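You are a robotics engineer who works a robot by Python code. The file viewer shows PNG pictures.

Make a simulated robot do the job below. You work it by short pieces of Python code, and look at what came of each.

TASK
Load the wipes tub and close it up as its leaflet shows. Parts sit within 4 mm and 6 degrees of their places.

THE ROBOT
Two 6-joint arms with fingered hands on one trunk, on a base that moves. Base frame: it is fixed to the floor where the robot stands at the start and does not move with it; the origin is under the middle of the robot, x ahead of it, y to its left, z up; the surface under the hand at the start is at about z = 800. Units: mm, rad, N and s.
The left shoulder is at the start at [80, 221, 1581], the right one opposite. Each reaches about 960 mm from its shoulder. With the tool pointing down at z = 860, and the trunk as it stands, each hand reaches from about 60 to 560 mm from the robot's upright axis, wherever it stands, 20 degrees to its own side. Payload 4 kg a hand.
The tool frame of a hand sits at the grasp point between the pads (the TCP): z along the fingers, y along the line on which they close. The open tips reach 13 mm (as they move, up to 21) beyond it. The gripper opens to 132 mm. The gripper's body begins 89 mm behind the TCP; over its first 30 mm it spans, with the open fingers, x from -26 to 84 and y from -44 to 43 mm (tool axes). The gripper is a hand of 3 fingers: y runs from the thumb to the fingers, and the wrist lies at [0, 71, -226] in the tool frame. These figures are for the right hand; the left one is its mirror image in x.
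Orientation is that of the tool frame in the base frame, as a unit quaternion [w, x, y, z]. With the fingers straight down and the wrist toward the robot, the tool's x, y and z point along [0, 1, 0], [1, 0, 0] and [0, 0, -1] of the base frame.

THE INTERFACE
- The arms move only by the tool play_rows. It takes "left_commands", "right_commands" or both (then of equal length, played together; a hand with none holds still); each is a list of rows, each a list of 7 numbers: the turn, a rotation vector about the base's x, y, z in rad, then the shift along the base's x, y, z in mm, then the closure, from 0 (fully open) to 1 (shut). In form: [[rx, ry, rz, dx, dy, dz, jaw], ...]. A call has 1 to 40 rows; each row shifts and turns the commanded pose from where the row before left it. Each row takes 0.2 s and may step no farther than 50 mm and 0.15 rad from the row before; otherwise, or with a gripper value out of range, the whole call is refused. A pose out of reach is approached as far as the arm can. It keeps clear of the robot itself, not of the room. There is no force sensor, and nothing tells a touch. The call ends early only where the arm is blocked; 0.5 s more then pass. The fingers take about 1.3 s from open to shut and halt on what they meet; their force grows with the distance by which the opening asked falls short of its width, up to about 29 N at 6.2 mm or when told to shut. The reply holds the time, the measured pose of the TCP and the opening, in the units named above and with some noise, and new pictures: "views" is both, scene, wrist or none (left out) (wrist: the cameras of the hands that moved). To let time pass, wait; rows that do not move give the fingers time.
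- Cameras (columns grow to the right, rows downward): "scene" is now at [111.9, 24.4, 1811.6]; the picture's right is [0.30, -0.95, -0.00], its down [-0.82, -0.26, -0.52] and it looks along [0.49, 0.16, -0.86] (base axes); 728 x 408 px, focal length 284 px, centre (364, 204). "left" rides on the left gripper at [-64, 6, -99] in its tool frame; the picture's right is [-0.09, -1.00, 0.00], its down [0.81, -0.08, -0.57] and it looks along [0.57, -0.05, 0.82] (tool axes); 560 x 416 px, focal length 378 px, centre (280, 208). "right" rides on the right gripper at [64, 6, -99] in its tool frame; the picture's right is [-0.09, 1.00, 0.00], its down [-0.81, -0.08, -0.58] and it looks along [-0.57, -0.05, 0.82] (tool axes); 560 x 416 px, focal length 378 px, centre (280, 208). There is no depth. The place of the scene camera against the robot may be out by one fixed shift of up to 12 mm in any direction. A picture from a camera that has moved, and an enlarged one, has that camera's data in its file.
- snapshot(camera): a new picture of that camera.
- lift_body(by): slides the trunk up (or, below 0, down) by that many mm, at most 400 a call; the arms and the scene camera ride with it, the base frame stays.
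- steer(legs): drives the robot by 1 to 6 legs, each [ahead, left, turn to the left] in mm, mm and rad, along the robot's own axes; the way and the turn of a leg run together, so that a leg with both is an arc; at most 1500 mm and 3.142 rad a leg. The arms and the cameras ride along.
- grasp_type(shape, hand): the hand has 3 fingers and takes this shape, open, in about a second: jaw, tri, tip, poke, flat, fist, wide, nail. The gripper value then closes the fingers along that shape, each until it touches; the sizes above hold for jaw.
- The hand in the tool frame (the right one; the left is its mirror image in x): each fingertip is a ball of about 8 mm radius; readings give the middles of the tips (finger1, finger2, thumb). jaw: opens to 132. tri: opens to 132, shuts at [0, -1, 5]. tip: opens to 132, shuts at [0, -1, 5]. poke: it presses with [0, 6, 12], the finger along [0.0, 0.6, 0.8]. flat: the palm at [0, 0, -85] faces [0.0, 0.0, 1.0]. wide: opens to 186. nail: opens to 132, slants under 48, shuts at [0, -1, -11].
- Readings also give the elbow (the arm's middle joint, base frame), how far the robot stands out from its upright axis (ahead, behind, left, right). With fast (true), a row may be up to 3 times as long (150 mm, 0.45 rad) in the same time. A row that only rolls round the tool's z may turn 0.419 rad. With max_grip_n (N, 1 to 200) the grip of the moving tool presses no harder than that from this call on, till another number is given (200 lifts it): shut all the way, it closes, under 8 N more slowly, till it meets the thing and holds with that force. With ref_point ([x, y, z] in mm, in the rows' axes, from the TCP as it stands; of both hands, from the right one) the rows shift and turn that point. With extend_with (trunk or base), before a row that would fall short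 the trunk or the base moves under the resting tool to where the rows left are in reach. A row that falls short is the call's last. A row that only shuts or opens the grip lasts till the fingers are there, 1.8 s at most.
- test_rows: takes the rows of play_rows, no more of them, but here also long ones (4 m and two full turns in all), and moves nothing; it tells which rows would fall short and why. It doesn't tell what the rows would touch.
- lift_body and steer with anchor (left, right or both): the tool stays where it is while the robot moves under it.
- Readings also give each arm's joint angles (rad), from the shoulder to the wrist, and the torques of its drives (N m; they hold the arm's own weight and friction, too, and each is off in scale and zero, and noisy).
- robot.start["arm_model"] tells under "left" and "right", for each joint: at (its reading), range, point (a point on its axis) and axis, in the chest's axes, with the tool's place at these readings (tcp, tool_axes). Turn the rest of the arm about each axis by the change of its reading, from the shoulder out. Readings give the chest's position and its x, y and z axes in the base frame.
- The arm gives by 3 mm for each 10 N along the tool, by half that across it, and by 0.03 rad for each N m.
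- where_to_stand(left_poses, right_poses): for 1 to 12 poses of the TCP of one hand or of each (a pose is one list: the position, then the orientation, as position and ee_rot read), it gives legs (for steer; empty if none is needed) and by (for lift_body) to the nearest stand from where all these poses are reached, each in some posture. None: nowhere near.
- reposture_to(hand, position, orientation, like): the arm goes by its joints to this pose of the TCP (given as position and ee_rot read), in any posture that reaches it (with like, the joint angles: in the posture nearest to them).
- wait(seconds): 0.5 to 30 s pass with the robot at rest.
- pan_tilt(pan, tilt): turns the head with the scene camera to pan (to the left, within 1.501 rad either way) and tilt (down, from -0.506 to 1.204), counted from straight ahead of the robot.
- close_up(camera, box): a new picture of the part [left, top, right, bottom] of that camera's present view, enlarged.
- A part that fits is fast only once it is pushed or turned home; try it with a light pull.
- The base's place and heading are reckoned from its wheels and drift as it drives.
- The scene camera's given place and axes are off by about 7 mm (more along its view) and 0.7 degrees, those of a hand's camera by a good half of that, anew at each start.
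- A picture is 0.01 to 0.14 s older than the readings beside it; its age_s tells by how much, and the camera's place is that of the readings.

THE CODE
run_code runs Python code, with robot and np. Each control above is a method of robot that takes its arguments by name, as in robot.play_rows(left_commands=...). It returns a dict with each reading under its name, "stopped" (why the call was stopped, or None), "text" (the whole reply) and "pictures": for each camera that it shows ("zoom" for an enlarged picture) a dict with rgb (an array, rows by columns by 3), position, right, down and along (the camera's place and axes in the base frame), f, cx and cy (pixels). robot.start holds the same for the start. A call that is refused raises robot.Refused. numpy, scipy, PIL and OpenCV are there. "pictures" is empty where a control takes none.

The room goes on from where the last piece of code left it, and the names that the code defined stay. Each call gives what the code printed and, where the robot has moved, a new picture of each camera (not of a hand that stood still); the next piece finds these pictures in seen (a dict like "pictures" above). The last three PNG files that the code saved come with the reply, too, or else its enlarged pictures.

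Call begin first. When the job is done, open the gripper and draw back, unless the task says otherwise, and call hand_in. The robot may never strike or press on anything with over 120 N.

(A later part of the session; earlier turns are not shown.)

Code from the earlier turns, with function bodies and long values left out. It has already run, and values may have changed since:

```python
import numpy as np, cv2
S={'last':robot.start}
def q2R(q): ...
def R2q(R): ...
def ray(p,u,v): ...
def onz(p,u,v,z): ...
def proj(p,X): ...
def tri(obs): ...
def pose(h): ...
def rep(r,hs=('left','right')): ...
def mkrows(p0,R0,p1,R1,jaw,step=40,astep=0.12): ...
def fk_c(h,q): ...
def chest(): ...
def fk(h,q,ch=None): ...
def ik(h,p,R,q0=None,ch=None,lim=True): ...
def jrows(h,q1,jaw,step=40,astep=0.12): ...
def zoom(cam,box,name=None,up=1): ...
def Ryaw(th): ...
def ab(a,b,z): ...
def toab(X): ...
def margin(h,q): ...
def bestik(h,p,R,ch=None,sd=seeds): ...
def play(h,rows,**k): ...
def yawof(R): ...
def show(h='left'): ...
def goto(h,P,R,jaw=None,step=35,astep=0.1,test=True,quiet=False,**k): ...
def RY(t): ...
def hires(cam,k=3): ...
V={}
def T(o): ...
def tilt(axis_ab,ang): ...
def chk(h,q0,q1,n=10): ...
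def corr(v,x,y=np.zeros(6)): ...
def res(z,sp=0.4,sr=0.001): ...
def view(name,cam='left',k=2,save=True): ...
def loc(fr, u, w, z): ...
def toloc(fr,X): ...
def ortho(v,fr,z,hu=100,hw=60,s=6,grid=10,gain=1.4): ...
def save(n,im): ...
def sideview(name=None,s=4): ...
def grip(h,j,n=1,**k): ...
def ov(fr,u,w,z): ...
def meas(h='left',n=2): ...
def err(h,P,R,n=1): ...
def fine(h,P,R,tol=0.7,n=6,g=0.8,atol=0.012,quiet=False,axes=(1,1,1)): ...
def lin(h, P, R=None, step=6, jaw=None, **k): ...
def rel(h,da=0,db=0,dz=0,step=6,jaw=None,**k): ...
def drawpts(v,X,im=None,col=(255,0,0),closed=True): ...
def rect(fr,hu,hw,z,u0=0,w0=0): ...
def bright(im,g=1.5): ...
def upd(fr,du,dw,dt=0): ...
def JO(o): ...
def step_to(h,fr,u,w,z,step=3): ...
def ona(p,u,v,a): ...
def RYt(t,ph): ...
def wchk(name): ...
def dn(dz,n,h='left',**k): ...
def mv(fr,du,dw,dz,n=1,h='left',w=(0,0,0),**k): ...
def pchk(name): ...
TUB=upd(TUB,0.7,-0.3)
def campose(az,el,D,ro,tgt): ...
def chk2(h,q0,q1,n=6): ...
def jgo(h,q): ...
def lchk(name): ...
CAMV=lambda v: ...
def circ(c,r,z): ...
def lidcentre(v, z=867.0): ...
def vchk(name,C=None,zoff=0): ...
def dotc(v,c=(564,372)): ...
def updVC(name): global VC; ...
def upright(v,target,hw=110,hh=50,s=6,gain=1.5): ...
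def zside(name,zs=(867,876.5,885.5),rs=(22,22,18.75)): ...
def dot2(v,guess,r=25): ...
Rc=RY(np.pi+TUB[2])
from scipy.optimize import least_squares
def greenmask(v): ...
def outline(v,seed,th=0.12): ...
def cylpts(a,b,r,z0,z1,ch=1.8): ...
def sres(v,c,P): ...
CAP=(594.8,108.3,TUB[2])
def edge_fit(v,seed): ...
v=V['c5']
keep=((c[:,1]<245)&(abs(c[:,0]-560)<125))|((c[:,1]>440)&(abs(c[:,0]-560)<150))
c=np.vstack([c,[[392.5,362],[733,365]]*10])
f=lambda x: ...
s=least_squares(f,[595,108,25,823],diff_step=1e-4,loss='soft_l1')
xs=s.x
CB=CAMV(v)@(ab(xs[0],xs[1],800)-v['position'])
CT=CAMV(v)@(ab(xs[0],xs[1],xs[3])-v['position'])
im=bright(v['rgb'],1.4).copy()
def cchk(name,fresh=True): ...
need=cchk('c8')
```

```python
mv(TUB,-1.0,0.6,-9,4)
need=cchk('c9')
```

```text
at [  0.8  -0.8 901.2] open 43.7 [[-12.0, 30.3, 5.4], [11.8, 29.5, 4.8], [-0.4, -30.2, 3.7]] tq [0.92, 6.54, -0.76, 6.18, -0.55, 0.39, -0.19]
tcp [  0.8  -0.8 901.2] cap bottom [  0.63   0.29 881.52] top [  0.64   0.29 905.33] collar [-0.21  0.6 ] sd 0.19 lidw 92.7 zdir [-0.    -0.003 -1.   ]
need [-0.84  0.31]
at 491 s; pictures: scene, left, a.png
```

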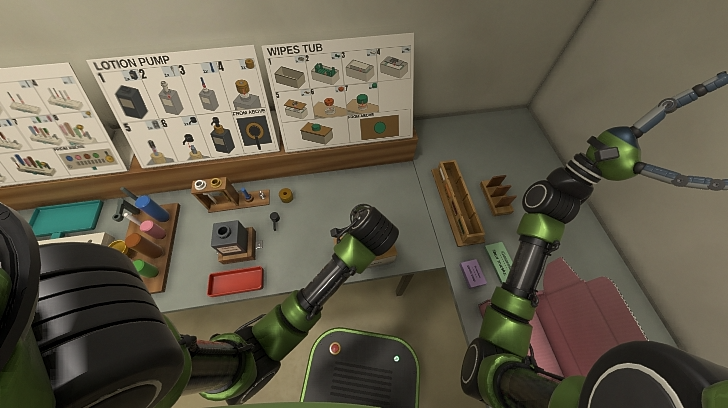

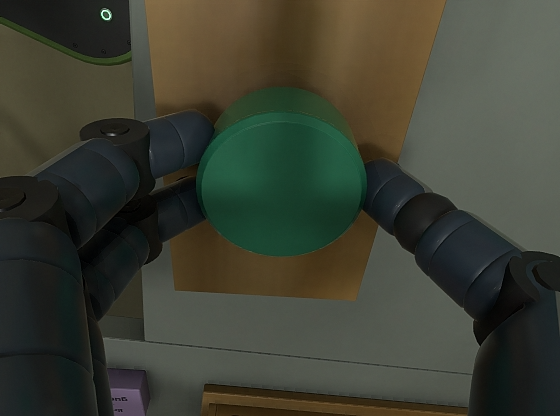

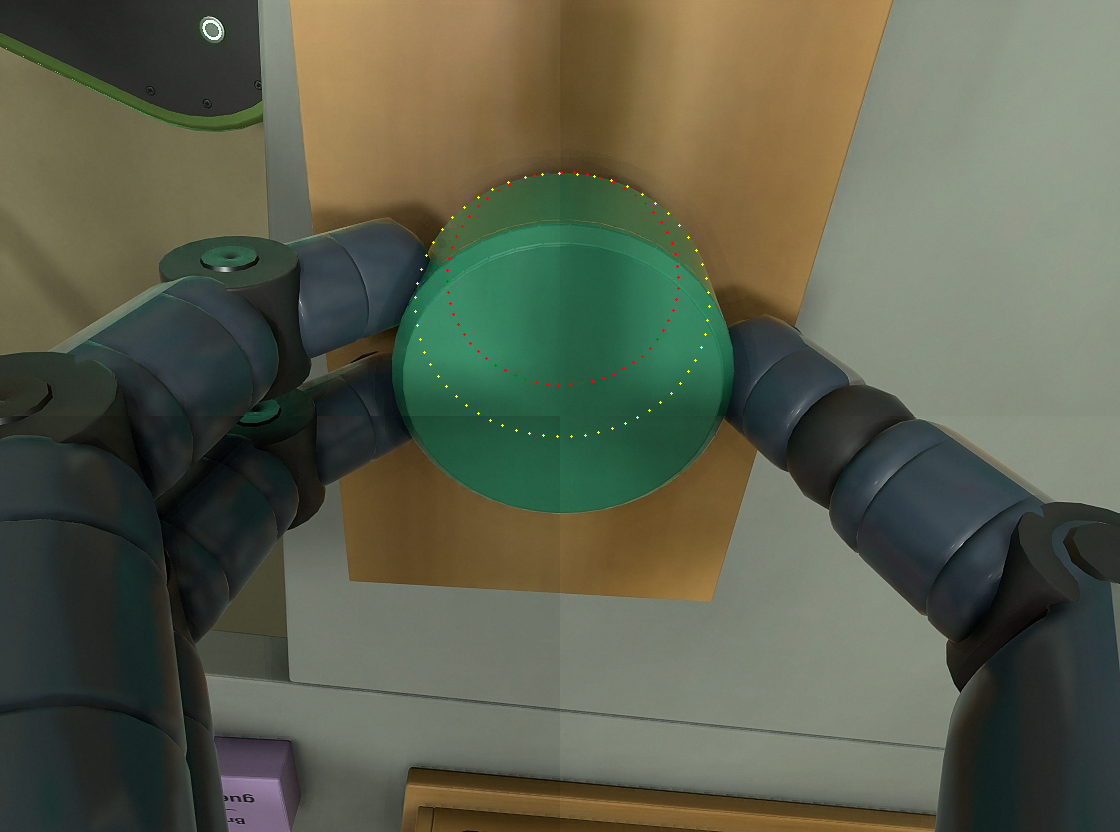

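```python
def faredge(v):
    s=10; im=ortho(v,TUB,867,100,60,s,0,1.0).astype(float); g=cv2.GaussianBlur((im[...,0]-im[...,2])/(im.sum(-1)+1),(0,0),1.5); m=g>0.14
    out=[]
    for w in (-38,-35,35,38):
        row=m[int((60-w)*s)]; idx=np.where(row[:int(192*s)])[0]; out.append(100-(idx[-1]+.5)/s)
    return np.mean(out)
for n in ('c7','c8','c9'): print(n,round(faredge(V[n]),2))
OFF=np.mean([-1.14-faredge(V['c7']),-1.78-faredge(V['c8'])]); print(OFF)
def cchk2(name,fresh=True):
    v=view(name,save=False) if fresh else V[name]; p,R=v['tcp']
    Xb=toloc(TUB,v['position']+CAMV(v).T@CB)
    s=10; im=ortho(v,TUB,867,60,60,s,0,1.0).astype(float); g=cv2.GaussianBlur((im[...,0]-im[...,2])/(im.sum(-1)+1),(0,0),1.5); m=g>0.14
    prof=m[:,int((60-32)*s):int((60-22)*s)].mean(1); idx=np.where(prof>.5)[0]
    w1,w0=60-(idx[0]-.5)/s,60-(idx[-1]+.5)/s; wc=(w1+w0)/2; uc=faredge(v)+OFF
    c=outline(v,(560,370),0.1); mid=c[abs(c[:,0]-562)<15]
    print('cap bottom',Xb.round(2),'collar',np.round([uc,wc],2),'lidw',round(w1-w0,1),'need',np.round([uc-Xb[0],wc-Xb[1]],2),'cap rows',mid[:,1].min(),mid[:,1].max())
    save('a.png',bright(v['rgb'],1.4)); return np.array([uc-Xb[0],wc-Xb[1]])
need=cchk2('c9',False)
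```

```text
c7 -85.75
c8 -86.72
c9 -85.12
84.7775
cap bottom [  0.63   0.29 881.52] collar [-0.35  0.6 ] lidw 92.7 need [-0.98  0.31] cap rows 174.5 512.5
at 491 s; pictures: a.png
```

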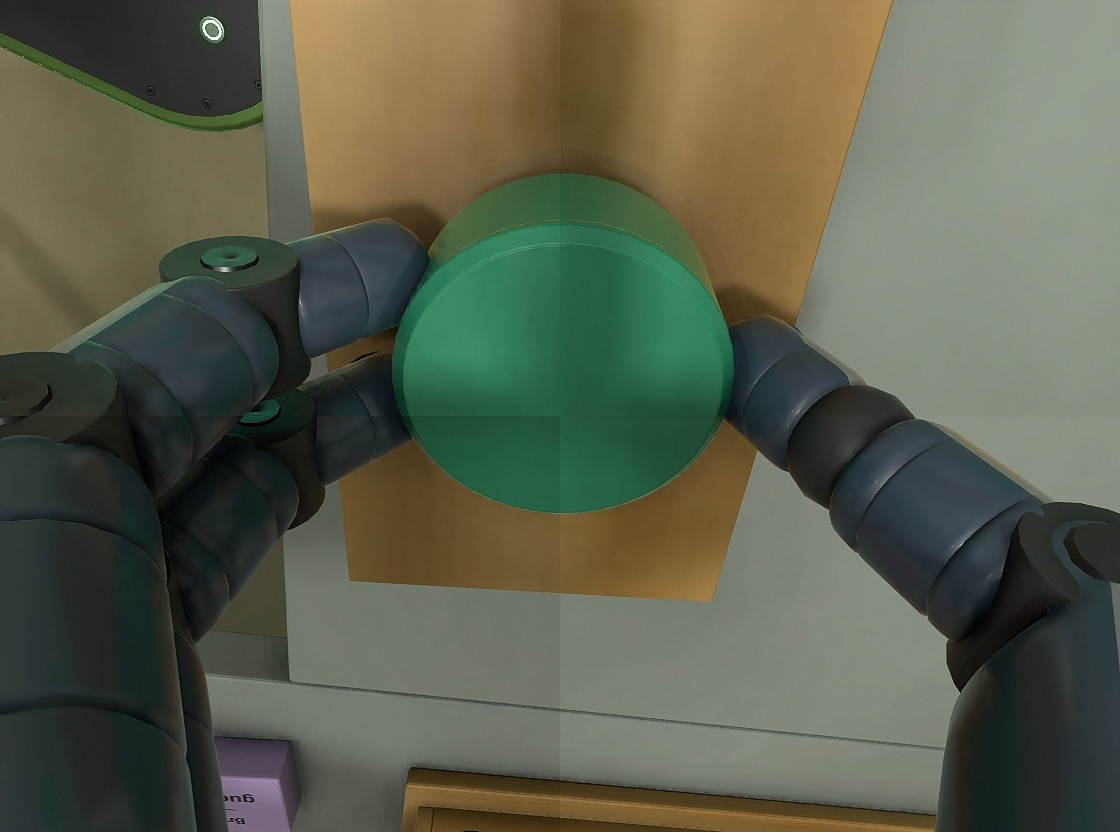

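```python
mv(TUB,-0.8,0.3,-3,2); need=cchk2('c10')
mv(TUB,need[0]*0.6,need[1]*0.6,-2.5,2); need=cchk2('c11')
mv(TUB,0,0,-2.5,2); need=cchk2('c12')
```

```text
at [ -0.1   0.4 897.3] open 43.7 [[-12.0, 30.3, 5.4], [11.8, 29.5, 4.8], [-0.4, -30.2, 3.7]] tq [0.8, 7.07, -0.39, 6.09, -0.52, 0.32, -0.25]
cap bottom [ -0.14  -1.16 877.84] collar [-1.47 -1.2 ] lidw 93.1 need [-1.33 -0.04] cap rows 174.5 512.5
at [ -0.8   2.1 893.8] open 43.7 [[-12.0, 30.3, 5.4], [11.8, 29.5, 4.8], [-0.4, -30.2, 3.7]] tq [1.31, 7.45, -1.24, 7.17, -0.55, 0.51, -0.03]
cap bottom [ -1.2    1.46 876.16] collar [-1.67  1.15] lidw 93.4 need [-0.47 -0.31] cap rows 174.5 512.5
at [  0.3   0.8 890.8] open 43.7 [[-12.0, 30.3, 5.4], [11.8, 29.5, 4.8], [-0.4, -30.2, 3.7]] tq [0.49, 6.5, -0.92, 6.36, -0.64, 0.46, -0.09]
cap bottom [ -1.05   0.5  873.26] collar [-2.32  0.2 ] lidw 93.5 need [-1.27 -0.3 ] cap rows 174.5 512.5
at 495 s; pictures: scene, left, a.png
```

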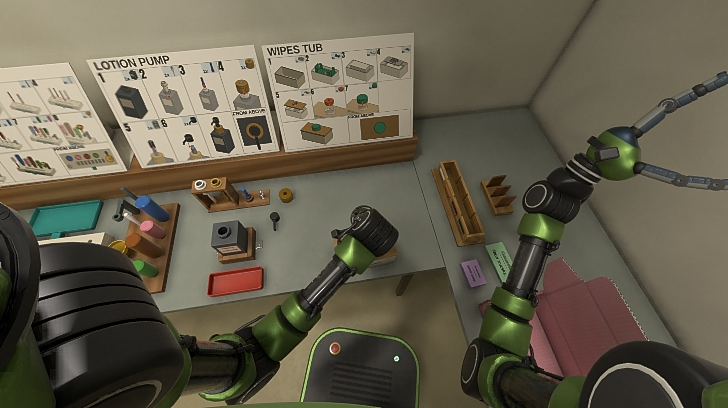

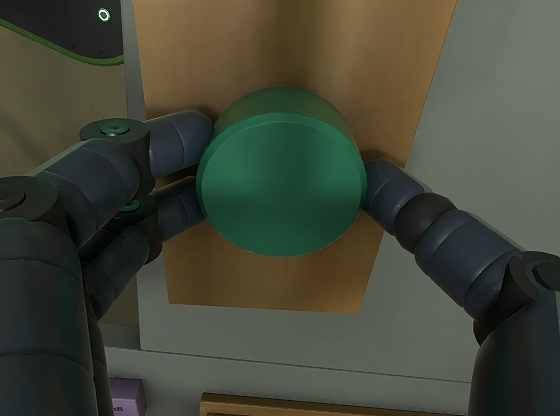

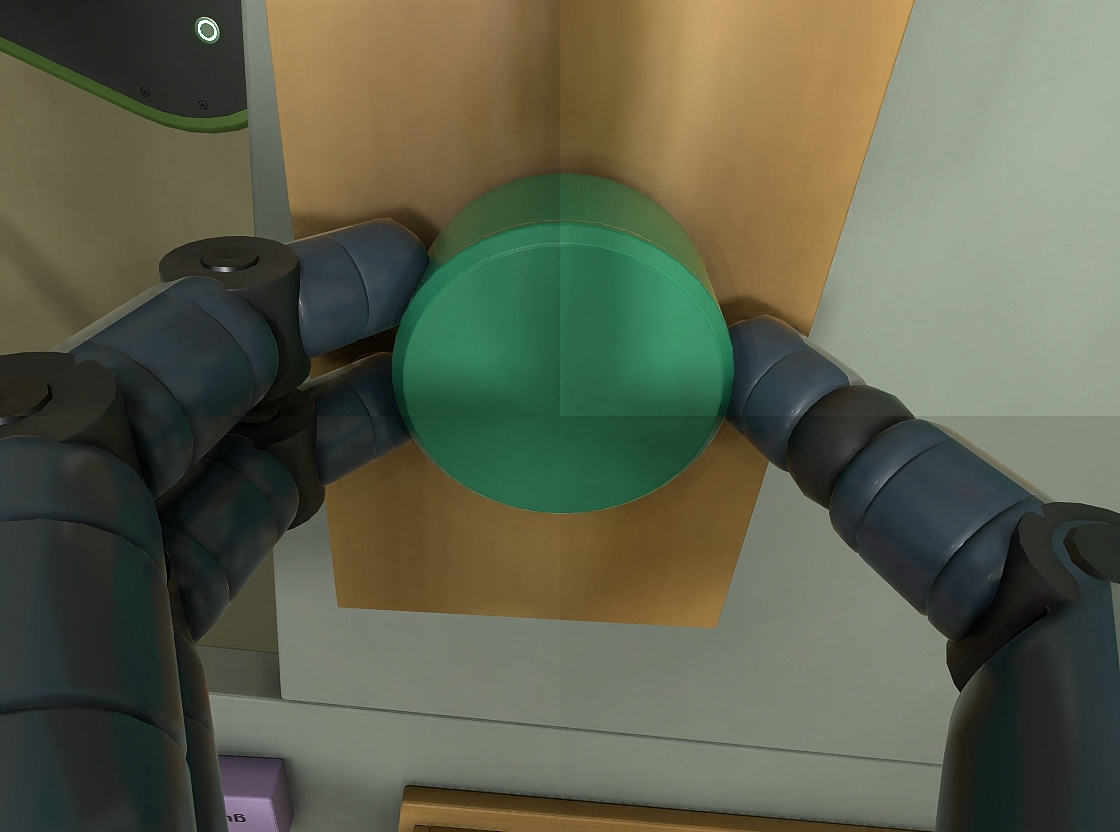

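```python
mv(TUB,-0.3,0,-2,2); need=cchk2('c13')
mv(TUB,0,0,-2,2); need=cchk2('c14')
```

```text
at [  0.    1.5 891.8] open 43.7 [[-12.0, 30.3, 5.4], [11.8, 29.5, 4.8], [-0.4, -30.2, 3.7]] tq [0.63, 8.08, -0.96, 6.47, -0.78, 0.72, -0.02]
cap bottom [ -0.85   1.58 870.84] collar [0.75 0.95] lidw 92.0 need [ 1.6  -0.63] cap rows 174.5 511.5
at [ -1.    1.8 888.7] open 43.8 [[-12.0, 30.3, 5.4], [11.8, 29.5, 4.8], [-0.4, -30.2, 3.7]] tq [1.18, 8.01, -0.6, 7.15, -0.8, 0.99, 0.06]
cap bottom [ -3.77   0.18 870.59] collar [-4.25 -0.35] lidw 93.6 need [-0.48 -0.53] cap rows 172.5 510.5
at 497 s; pictures: scene, a.png
```

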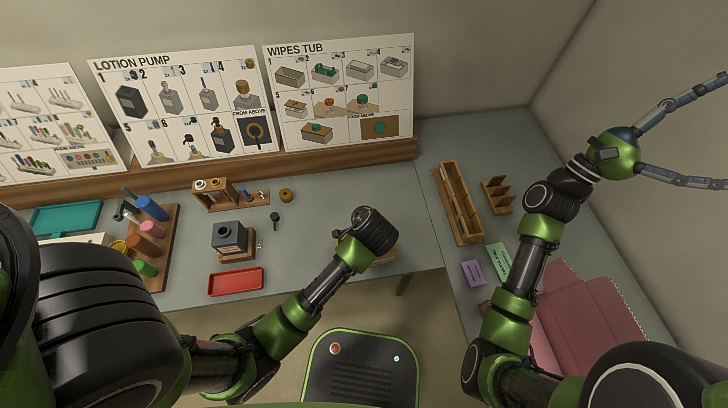

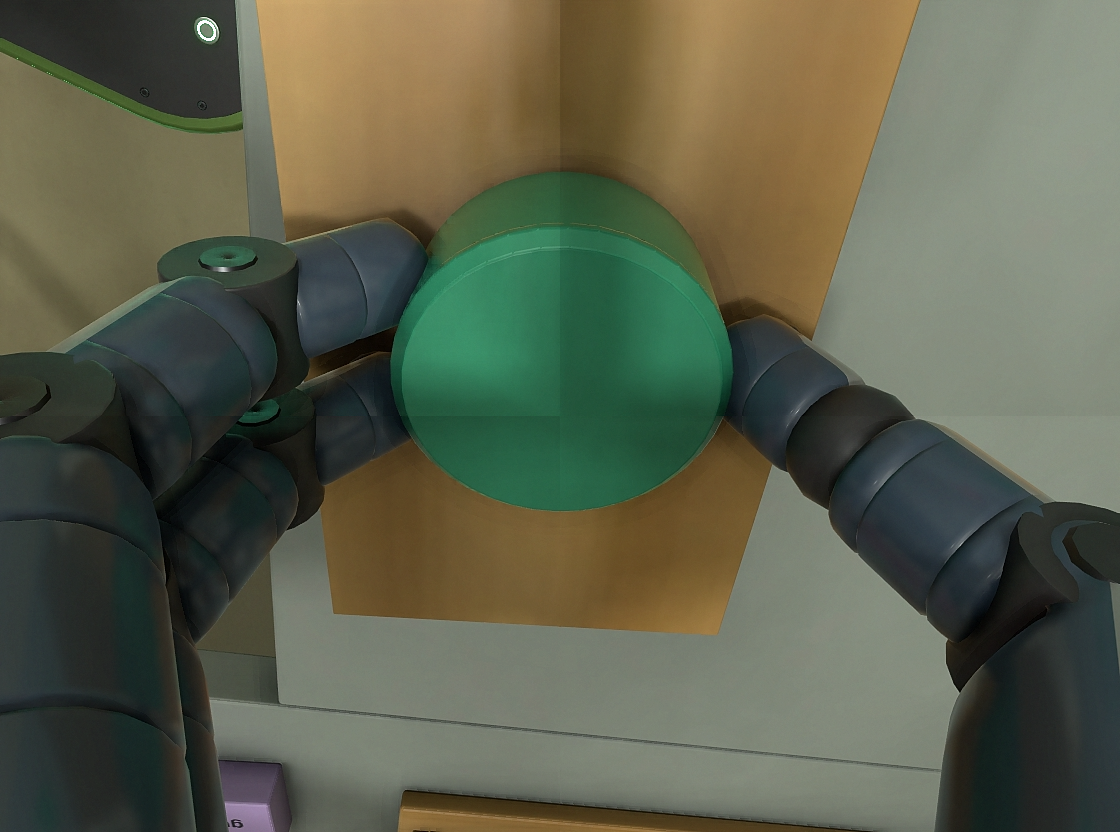

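```python
grip('left',JO(50),2); grip('left',JO(75),3)
mv(TUB,0,0,30,4)
v=view('c15',save=False); save('b.png',bright(v['rgb'],1.4))
goto('left',ov(TUB,110,0,915),tilt((1,0),-0.4)*Rc,jaw=0,step=20)
meas('left',1)
u=zside('cs1'); save('a.png',u['rgb'])
```

```text
at [ -2.2   1.1 919.6] open 74.5 [[-12.3, 44.6, 4.2], [12.0, 45.2, 4.7], [0.0, -47.3, 4.1]] tq [0.52, 6.55, -0.75, 5.84, -0.47, 0.49, -0.19]
left ab [582.   39.4 913.9] yaw 3.223 zdir [-0.003 -0.39  -0.921] open 132.0 j [-0.082 -0.518  2.367 -0.012 -1.094 -2.519] chz 1411.7
at 503 s; pictures: scene, left, b.png, a.png
```

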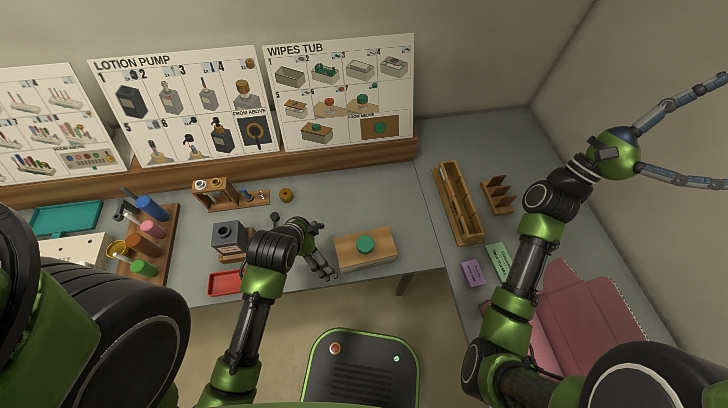

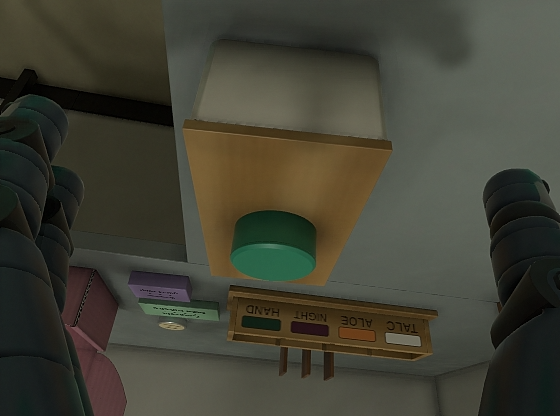

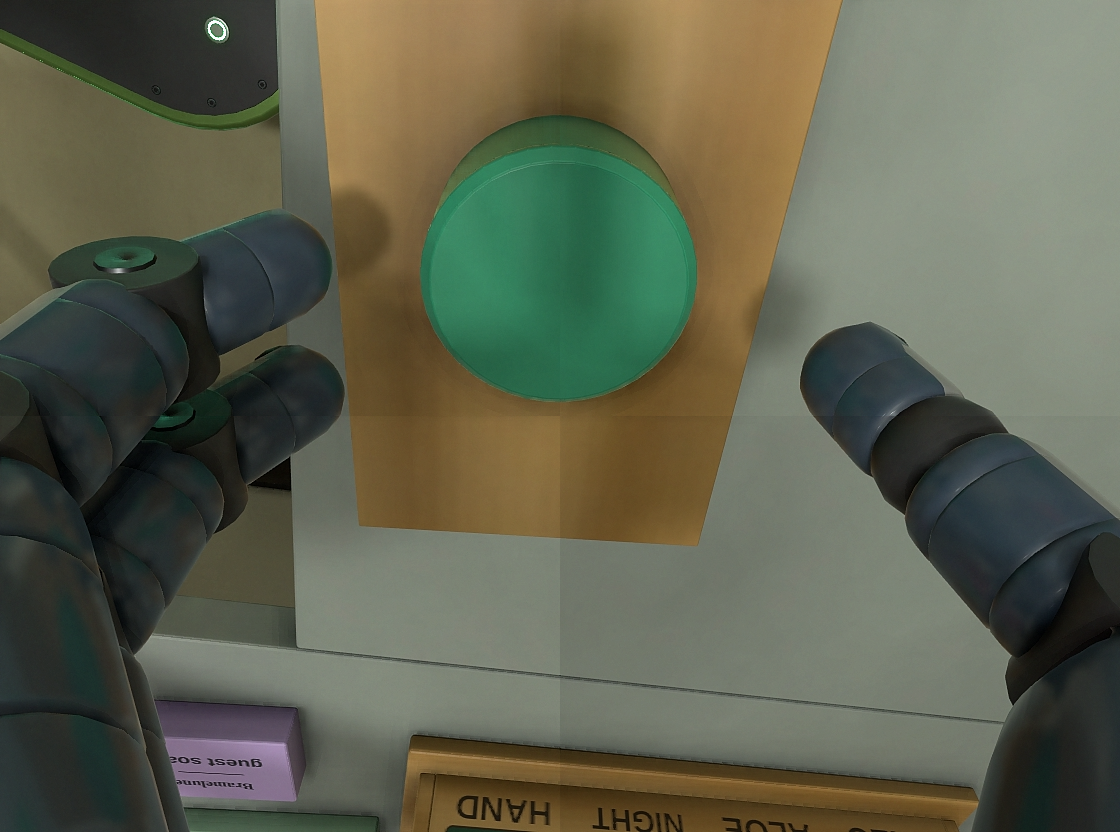

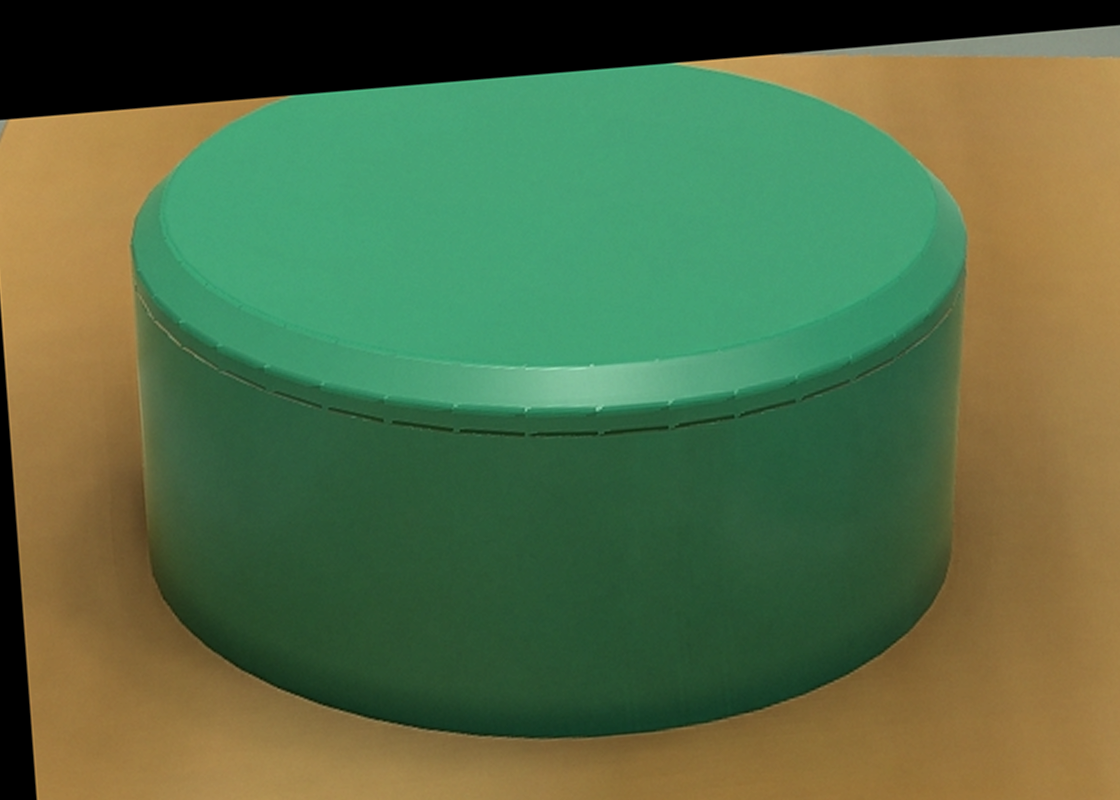

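```python
v=view('cs1f',save=False)
for tl,P in ((-0.75,(125,0,880)),(-0.65,(125,0,885)),(-0.55,(130,0,885))):
    p0,R0=pose('left'); rows=mkrows(p0,R0,ab(*ov(TUB,*P)),tilt((1,0),tl)*Rc,0,20,0.1)
    print(tl,robot.test_rows(left_commands=[[float(x) for x in r] for r in rows])['text'][:200])
    Rm=(tilt((1,0),tl)*Rc); p=ab(*ov(TUB,*P))
    print('cam',toab(p+Rm.apply([-64,6,-99])).round(0),'wrist',toab(p+Rm.apply([0,71,-226])).round(0),'body',toab(p+Rm.apply([-84,0,-89])).round(0),toab(p+Rm.apply([-84,0,-119])).round(0))
z=robot.close_up(camera='scene',box=[190,170,410,293]); save('a.png',z['pictures']['zoom']['rgb'])
```

```text
-0.75 left hand would fall short: row 3, 4 (row 3: the arm would meet the robot's body; short by 4.0 mm and 0.035 rad; no clear posture reaches the last pose from here; it does with the base 71.0 mm ahead a
cam [570. 168. 909.] wrist [ 512.  204. 1050.] body [575. 176. 888.] [575. 197. 910.]
-0.65 left hand would fall short: row 3 (row 3: the arm would meet the robot's body; short by 6.0 mm and 0.035 rad; the last pose is in reach with the trunk moved by 150.0 mm; with extend_with the robot loo
cam [570. 165. 926.] wrist [ 512.  186. 1069.] body [575. 175. 905.] [575. 193. 929.]
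-0.55 every row is in reach
left fingertips at the last pose, as now bent (base frame): [[467.0, 211.0, 877.0], [475.0, 193.0, 889.0], [608.0, 259.0, 878.0]]
cam [570. 165. 936.] wrist [ 511.  172. 1081.] body [574. 177. 917.] [574. 193. 943.]
at 503 s; pictures: scene, a.png
```

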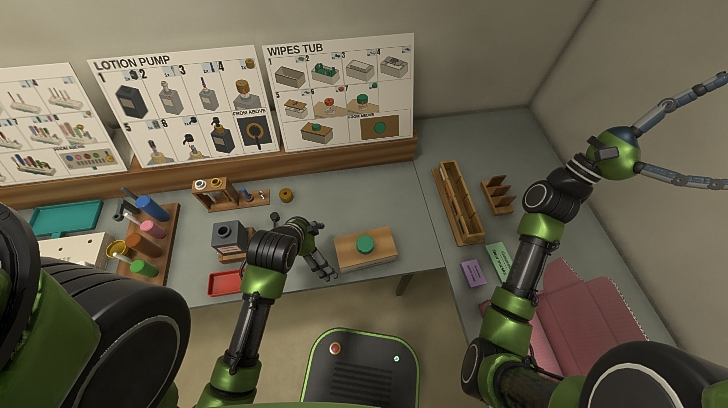

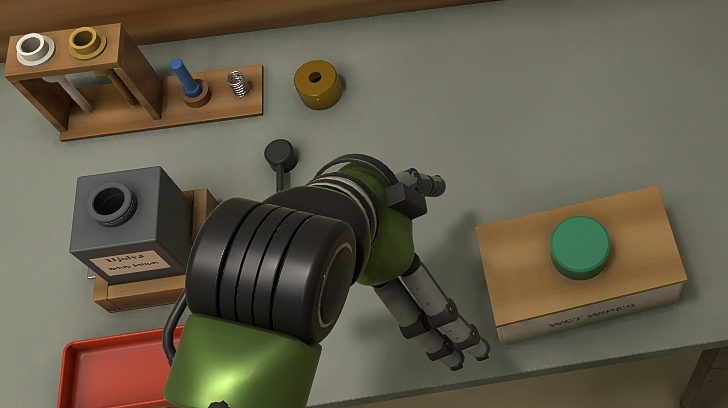

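```python
def lidcorners(v):
    # lid-top edges in the rectified picture
    s=8; im=ortho(v,TUB,867,100,60,s,0,1.0).astype(float); return im
save('a.png',np.vstack([ortho('c0',TUB,867,100,55,5,10,1.5),ortho('cs1f',TUB,867,100,55,5,10,1.5)]))
print(toloc(TUB,V['c0']['position']),toloc(TUB,V['cs1f']['position']))
```

```text
[204.987  -3.143 985.123] [204.676  -4.985 981.646]
at 503 s; pictures: a.png
```

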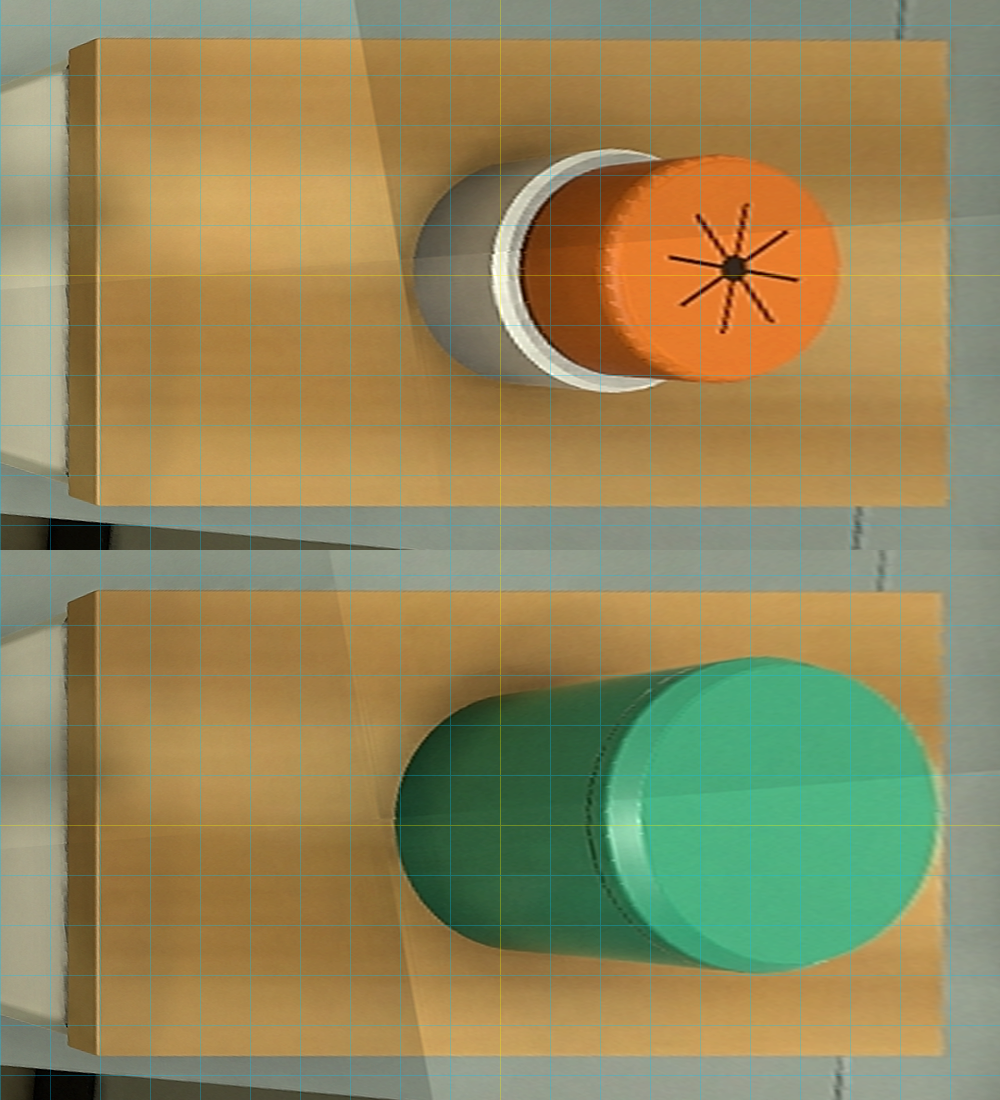

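```python
goto('left',ov(TUB,60,3,935),Rc,jaw=JO(6),step=20)
goto('left',ov(TUB,-1,5,925),Rc,jaw=JO(6),step=20)
grip('left',JO(6),3)
lin('left',ov(TUB,-1,5,912),step=4)
meas('left',1); show(); print(S['last']['left_fingertips'],S['last']['left_joint torques'])
v=view('p0',save=False); save('a.png',bright(v['rgb'],1.4))
```

```text
left ab [593.3 -10.1 934.3] yaw 3.232 zdir [ 0.001 -0.002 -1.   ] open 37.3 j [-0.548 -0.222  2.267 -0.548 -1.58  -2.337] chz 1412.8
left ab [597.4 -69.9 926. ] yaw 3.232 zdir [ 0.003 -0.    -1.   ] open 5.7 j [-0.658 -0.091  2.122 -0.597 -1.621 -2.246] chz 1412.8
left ab [600.7 -70.7 911.3] yaw 3.232 zdir [ 0.003 -0.    -1.   ] open 6.1 j [-0.656 -0.103  2.086 -0.595 -1.583 -2.222] chz 1412.8
[[-11.6, 11.3, 5.7], [11.5, 11.1, 4.9], [-0.4, -12.2, 4.3]] [0.36, 7.33, -0.96, 6.38, -0.51, 0.49, -0.16]
at 508 s; pictures: scene, left, a.png
```

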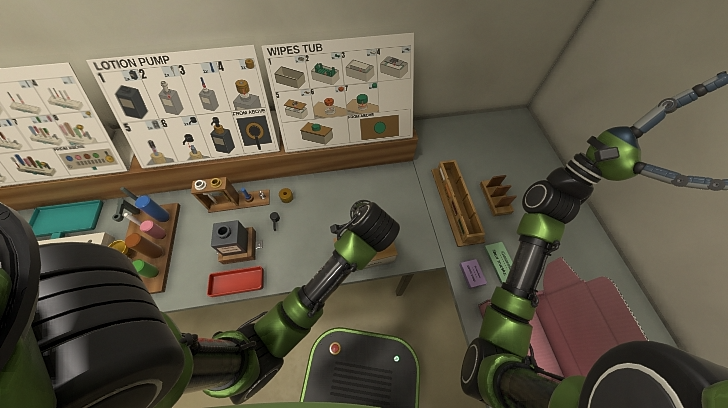

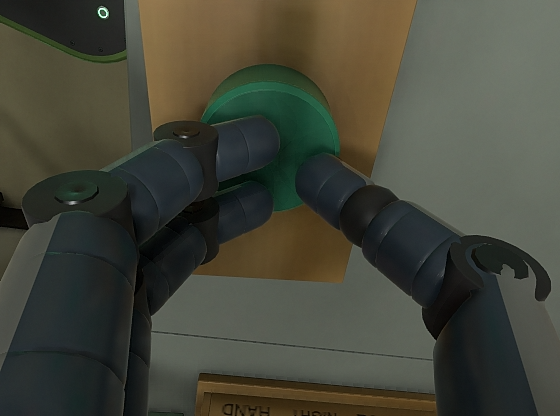

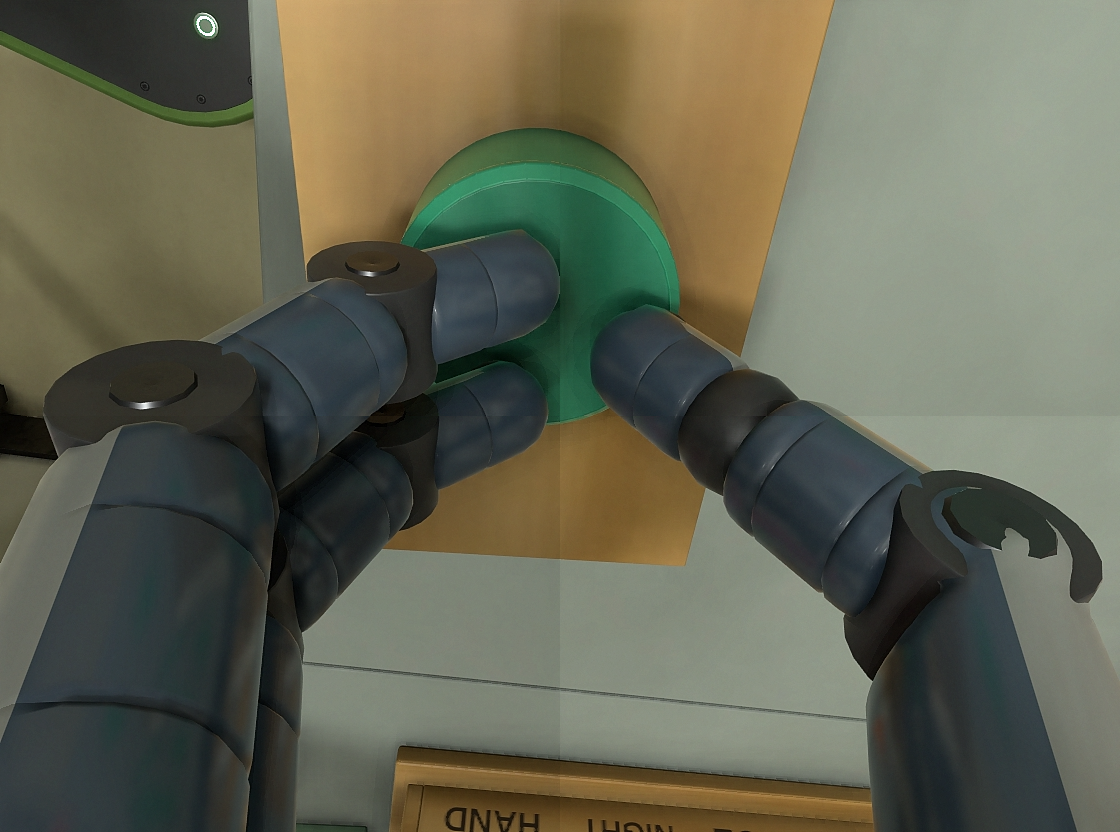

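```python
mv(TUB,0,-2,-3,2)
for i in range(9):
    mv(TUB,0,0,-2,1)
    if S['last']['left_joint torques'][3]<0.3: break
v=view('p1',save=False); save('a.png',bright(v['rgb'],1.4))
```

```text
at [ -0.3   2.8 909.5] open 6.1 [[-11.6, 11.3, 5.7], [11.5, 11.1, 4.9], [-0.4, -12.2, 4.3]] tq [0.13, 7.14, -0.16, 6.16, -0.52, 0.35, -0.1]
at [ -1.    3.1 906.9] open 6.1 [[-11.6, 11.3, 5.7], [11.5, 11.1, 4.9], [-0.4, -12.2, 4.3]] tq [0.4, 6.96, -0.81, 6.3, -0.6, 0.44, -0.16]
at [ -0.8   4.2 905.9] open 6.8 [[-11.6, 11.3, 5.7], [11.5, 11.1, 4.9], [-0.4, -12.2, 4.3]] tq [0.22, 5.51, -0.59, 4.36, -0.37, 0.15, -0.21]
at [ -1.    3.5 905.8] open 7.3 [[-11.6, 11.3, 5.7], [11.5, 11.1, 4.9], [-0.4, -12.2, 4.3]] tq [-0.37, 4.19, -0.47, 2.96, 1.01, -0.13, -0.11]
at [ -0.9   4.  905.8] open 6.6 [[-11.6, 11.3, 5.7], [11.5, 11.1, 4.9], [-0.4, -12.2, 4.3]] tq [0.75, 3.36, -0.79, 1.65, 1.18, -0.26, -0.03]
at [ -1.    3.9 905.7] open 7.5 [[-11.6, 11.3, 5.7], [11.5, 11.1, 4.9], [-0.4, -12.2, 4.3]] tq [0.9, 1.62, -0.5, -0.85, 1.12, 0.0, 0.01]
at 515 s; pictures: scene, left, a.png
```

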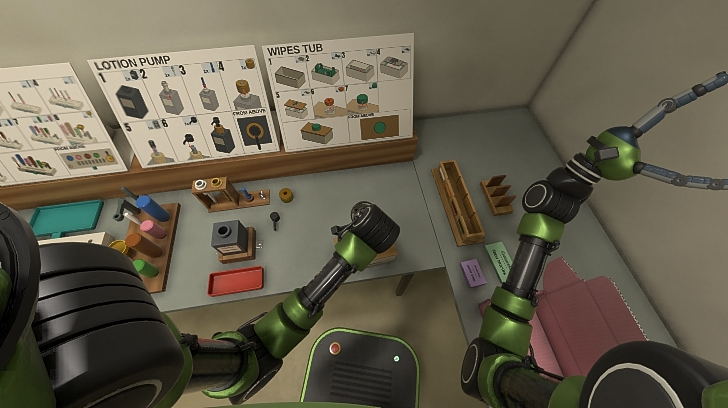

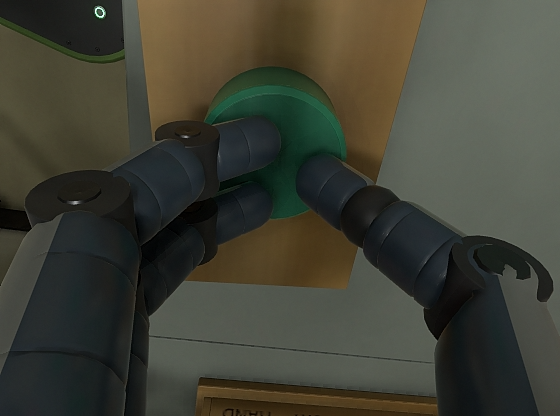

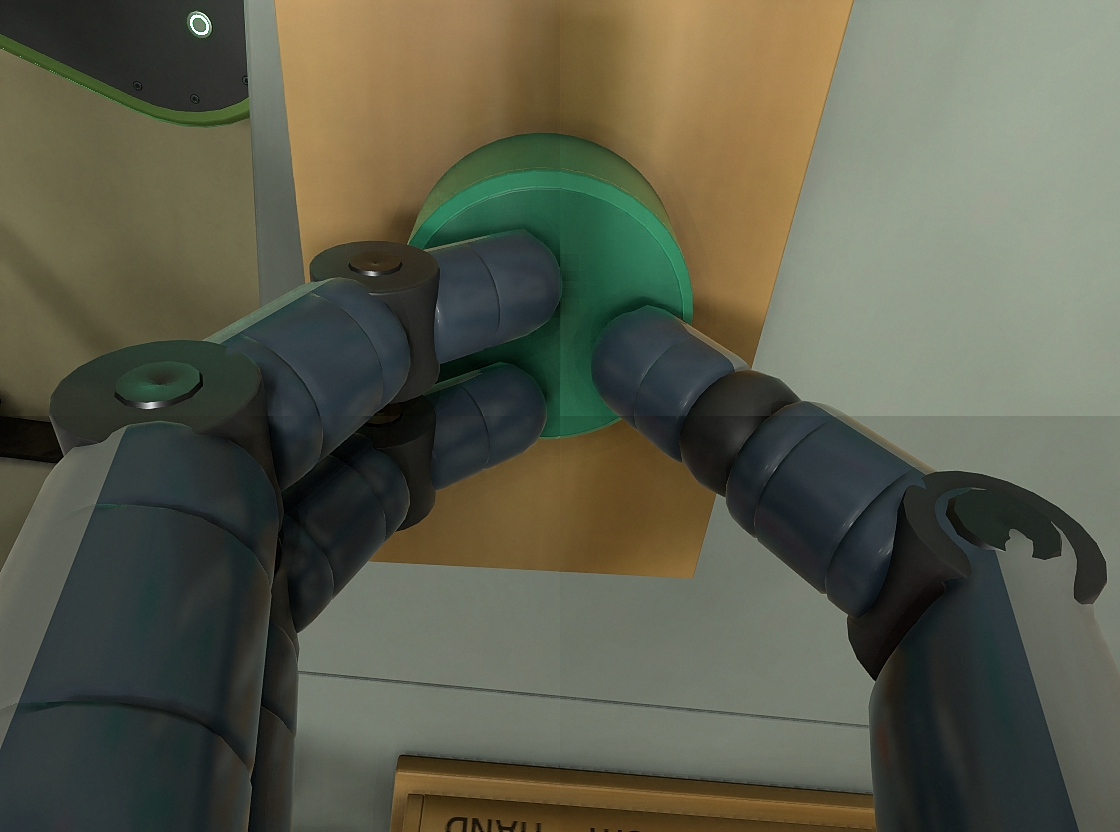

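```python
mv(TUB,0,0,-2,1); mv(TUB,0,0,-2,1)
mv(TUB,0,0,14,4); mv(TUB,0,0,18,2)
goto('left',ov(TUB,110,0,915),tilt((1,0),-0.4)*Rc,jaw=0,step=20)
meas('left',1)
v=view('cs2f',save=False)
save('a.png',np.vstack([ortho('cs1f',TUB,867,100,55,5,10,1.5),ortho('cs2f',TUB,867,100,55,5,10,1.5)]))
goto('left',ov(TUB,130,0,885),tilt((1,0),-0.55)*Rc,jaw=0,step=12)
meas('left',1)
v=view('cs3f',save=False); save('b.png',bright(v['rgb'][::-1,::-1].copy(),1.4))
```

```text
at [ -2.    4.6 906.2] open 6.8 [[-11.7, 11.0, 5.0], [11.5, 11.1, 4.9], [-0.4, -12.2, 4.3]] tq [0.05, 0.0, -0.74, -2.45, 1.49, 0.14, 0.17]
at [ -0.9   4.6 905.7] open 4.7 [[-11.7, 11.0, 5.0], [11.5, 11.1, 4.9], [-0.4, -11.4, 3.4]] tq [-0.15, -0.4, -0.81, -3.09, 2.78, 0.45, 0.44]
at [ -0.4   3.1 908.5] open 5.6 [[-12.1, 10.9, 4.8], [11.5, 11.1, 4.9], [-0.3, -12.4, 4.6]] tq [1.36, 6.85, -0.52, 6.36, -0.55, 0.46, -0.14]
at [ -1.9   4.2 927. ] open 5.8 [[-12.1, 10.9, 4.8], [11.5, 11.1, 4.9], [-0.3, -12.4, 4.6]] tq [0.83, 6.83, -0.71, 5.81, -0.44, 0.43, -0.1]
left ab [579.9  39.8 915. ] yaw 3.229 zdir [-0.003 -0.391 -0.92 ] open 131.7 j [-0.086 -0.518  2.37  -0.019 -1.1   -2.51 ] chz 1411.4
left ab [586.6  60.1 885.2] yaw 3.212 zdir [-0.004 -0.522 -0.853] open 131.7 j [ 0.188 -0.557  2.262  0.349 -0.956 -2.829] chz 1411.4
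at 525 s; pictures: scene, left, a.png, b.png
```

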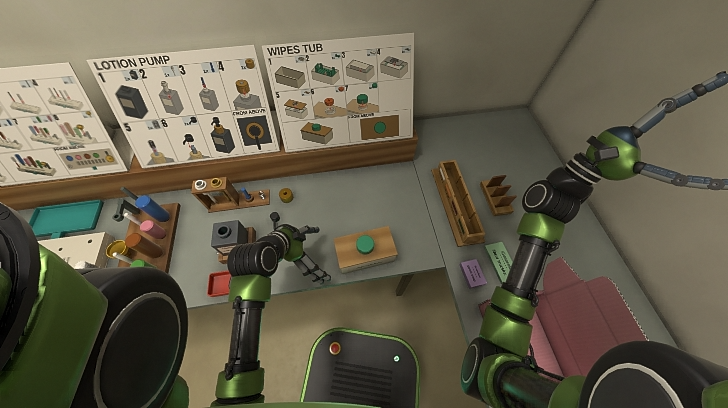

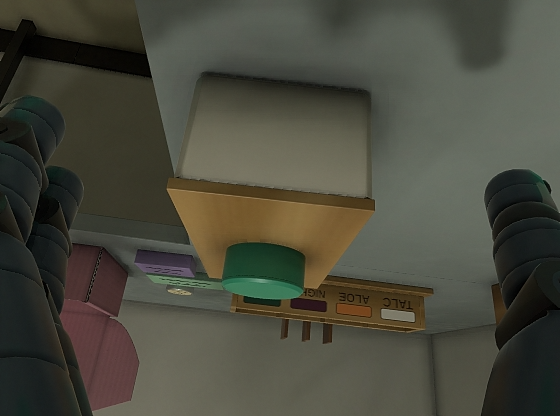

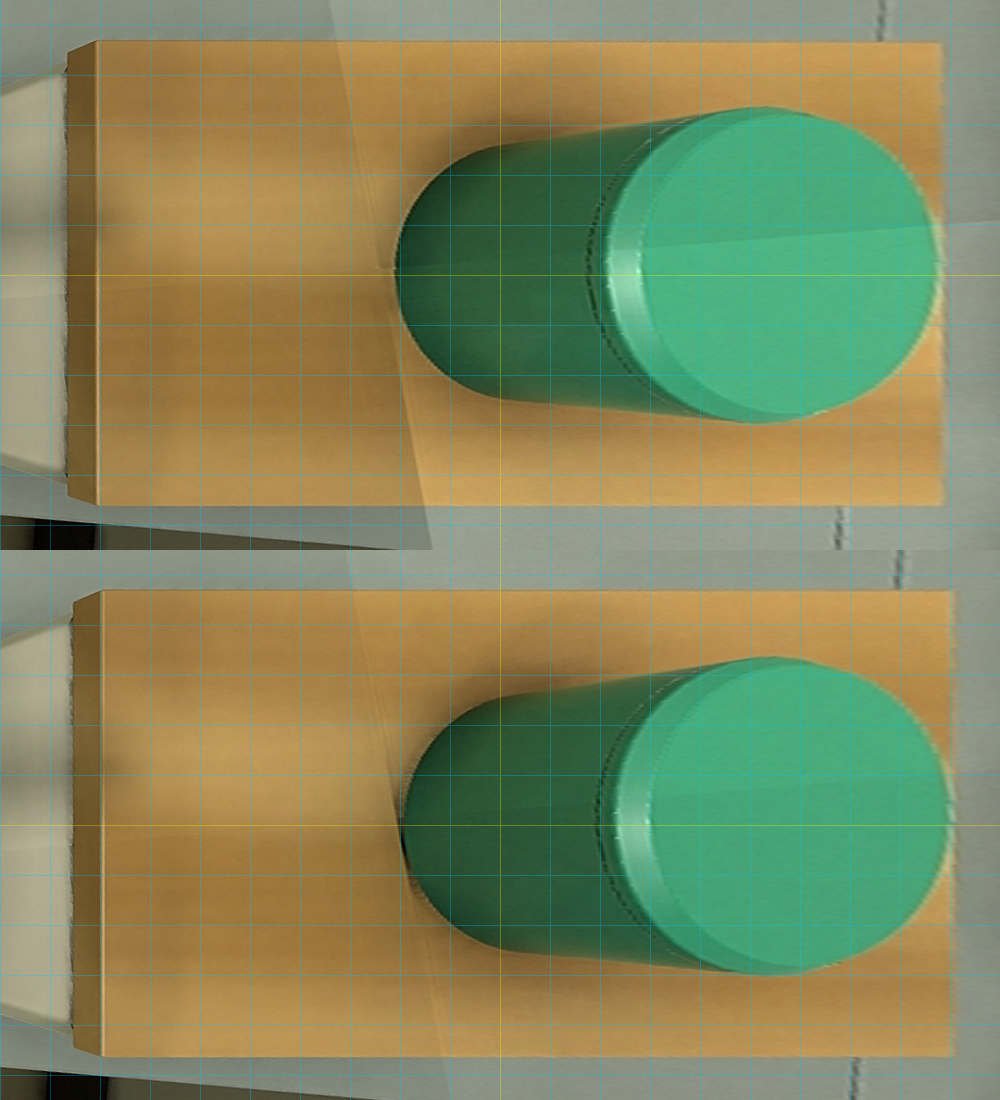

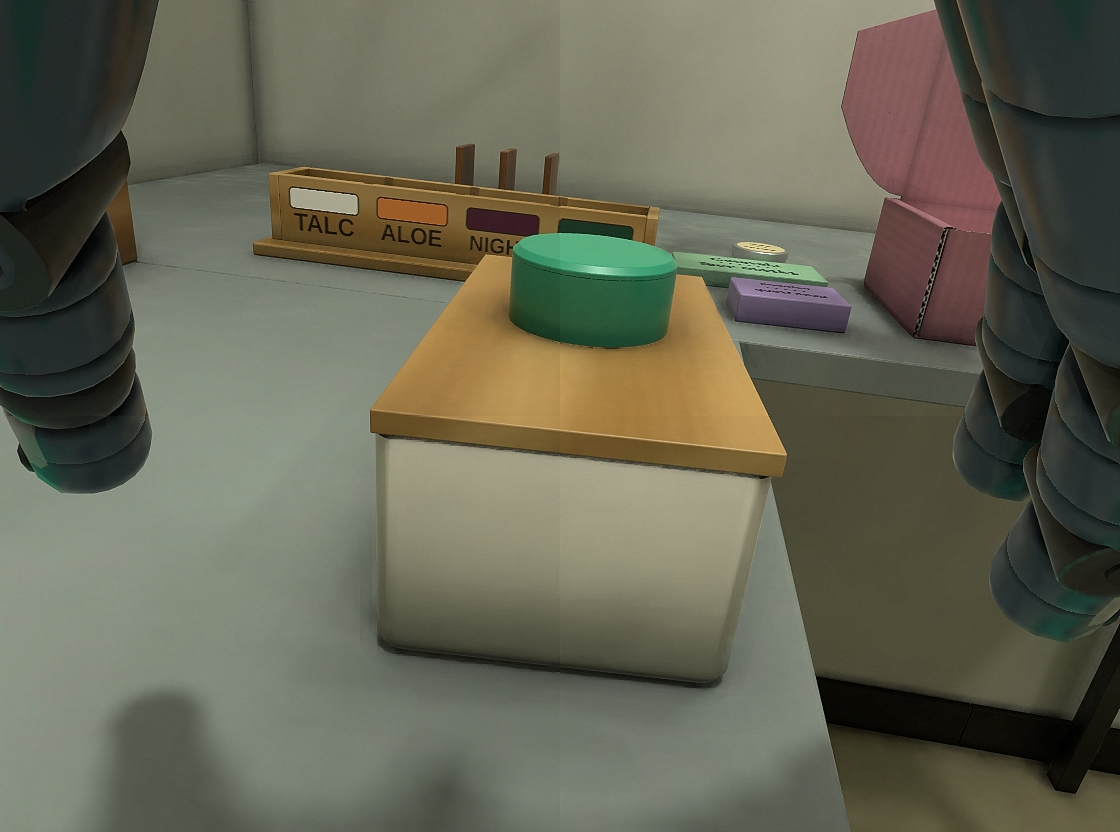

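```python
z=robot.close_up(camera='left',box=[205,220,325,309])['pictures']['zoom']; save('a.png',bright(z['rgb'][::-1,::-1].copy(),1.6))
goto('left',ov(TUB,130,0,925),tilt((1,0),-0.25)*Rc,jaw=0,step=15)
for P in [(600,110,990),(610,120,980),(620,130,970),(630,150,960)]:
    p0,R0=pose('left'); rows=mkrows(p0,R0,ab(*P),Rc,0,20,0.1)
    print(P,robot.test_rows(left_commands=[[float(x) for x in r] for r in rows])['text'][:160])
```

```text
left ab [582.   57.7 925.2] yaw 3.228 zdir [ 0.007 -0.246 -0.969] open 131.7 j [-0.162 -0.494  2.414 -0.183 -1.223 -2.496] chz 1411.4
(600, 110, 990) every row is in reach
left fingertips at the last pose, as now bent (base frame): [[464.0, 268.0, 985.0], [474.0, 246.0, 985.0], [606.0, 315.0, 986.0]]
(610, 120, 980) every row is in reach
left fingertips at the last pose, as now bent (base frame): [[471.0, 280.0, 975.0], [480.0, 258.0, 975.0], [613.0, 327.0, 976.0]]
(620, 130, 970) every row is in reach
left fingertips at the last pose, as now bent (base frame): [[477.0, 293.0, 965.0], [487.0, 271.0, 965.0], [619.0, 340.0, 966.0]]
(630, 150, 960) every row is in reach
left fingertips at the last pose, as now bent (base frame): [[481.0, 315.0, 955.0], [490.0, 293.0, 955.0], [623.0, 362.0, 955.0]]
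at 526 s; pictures: scene, left, a.png
```

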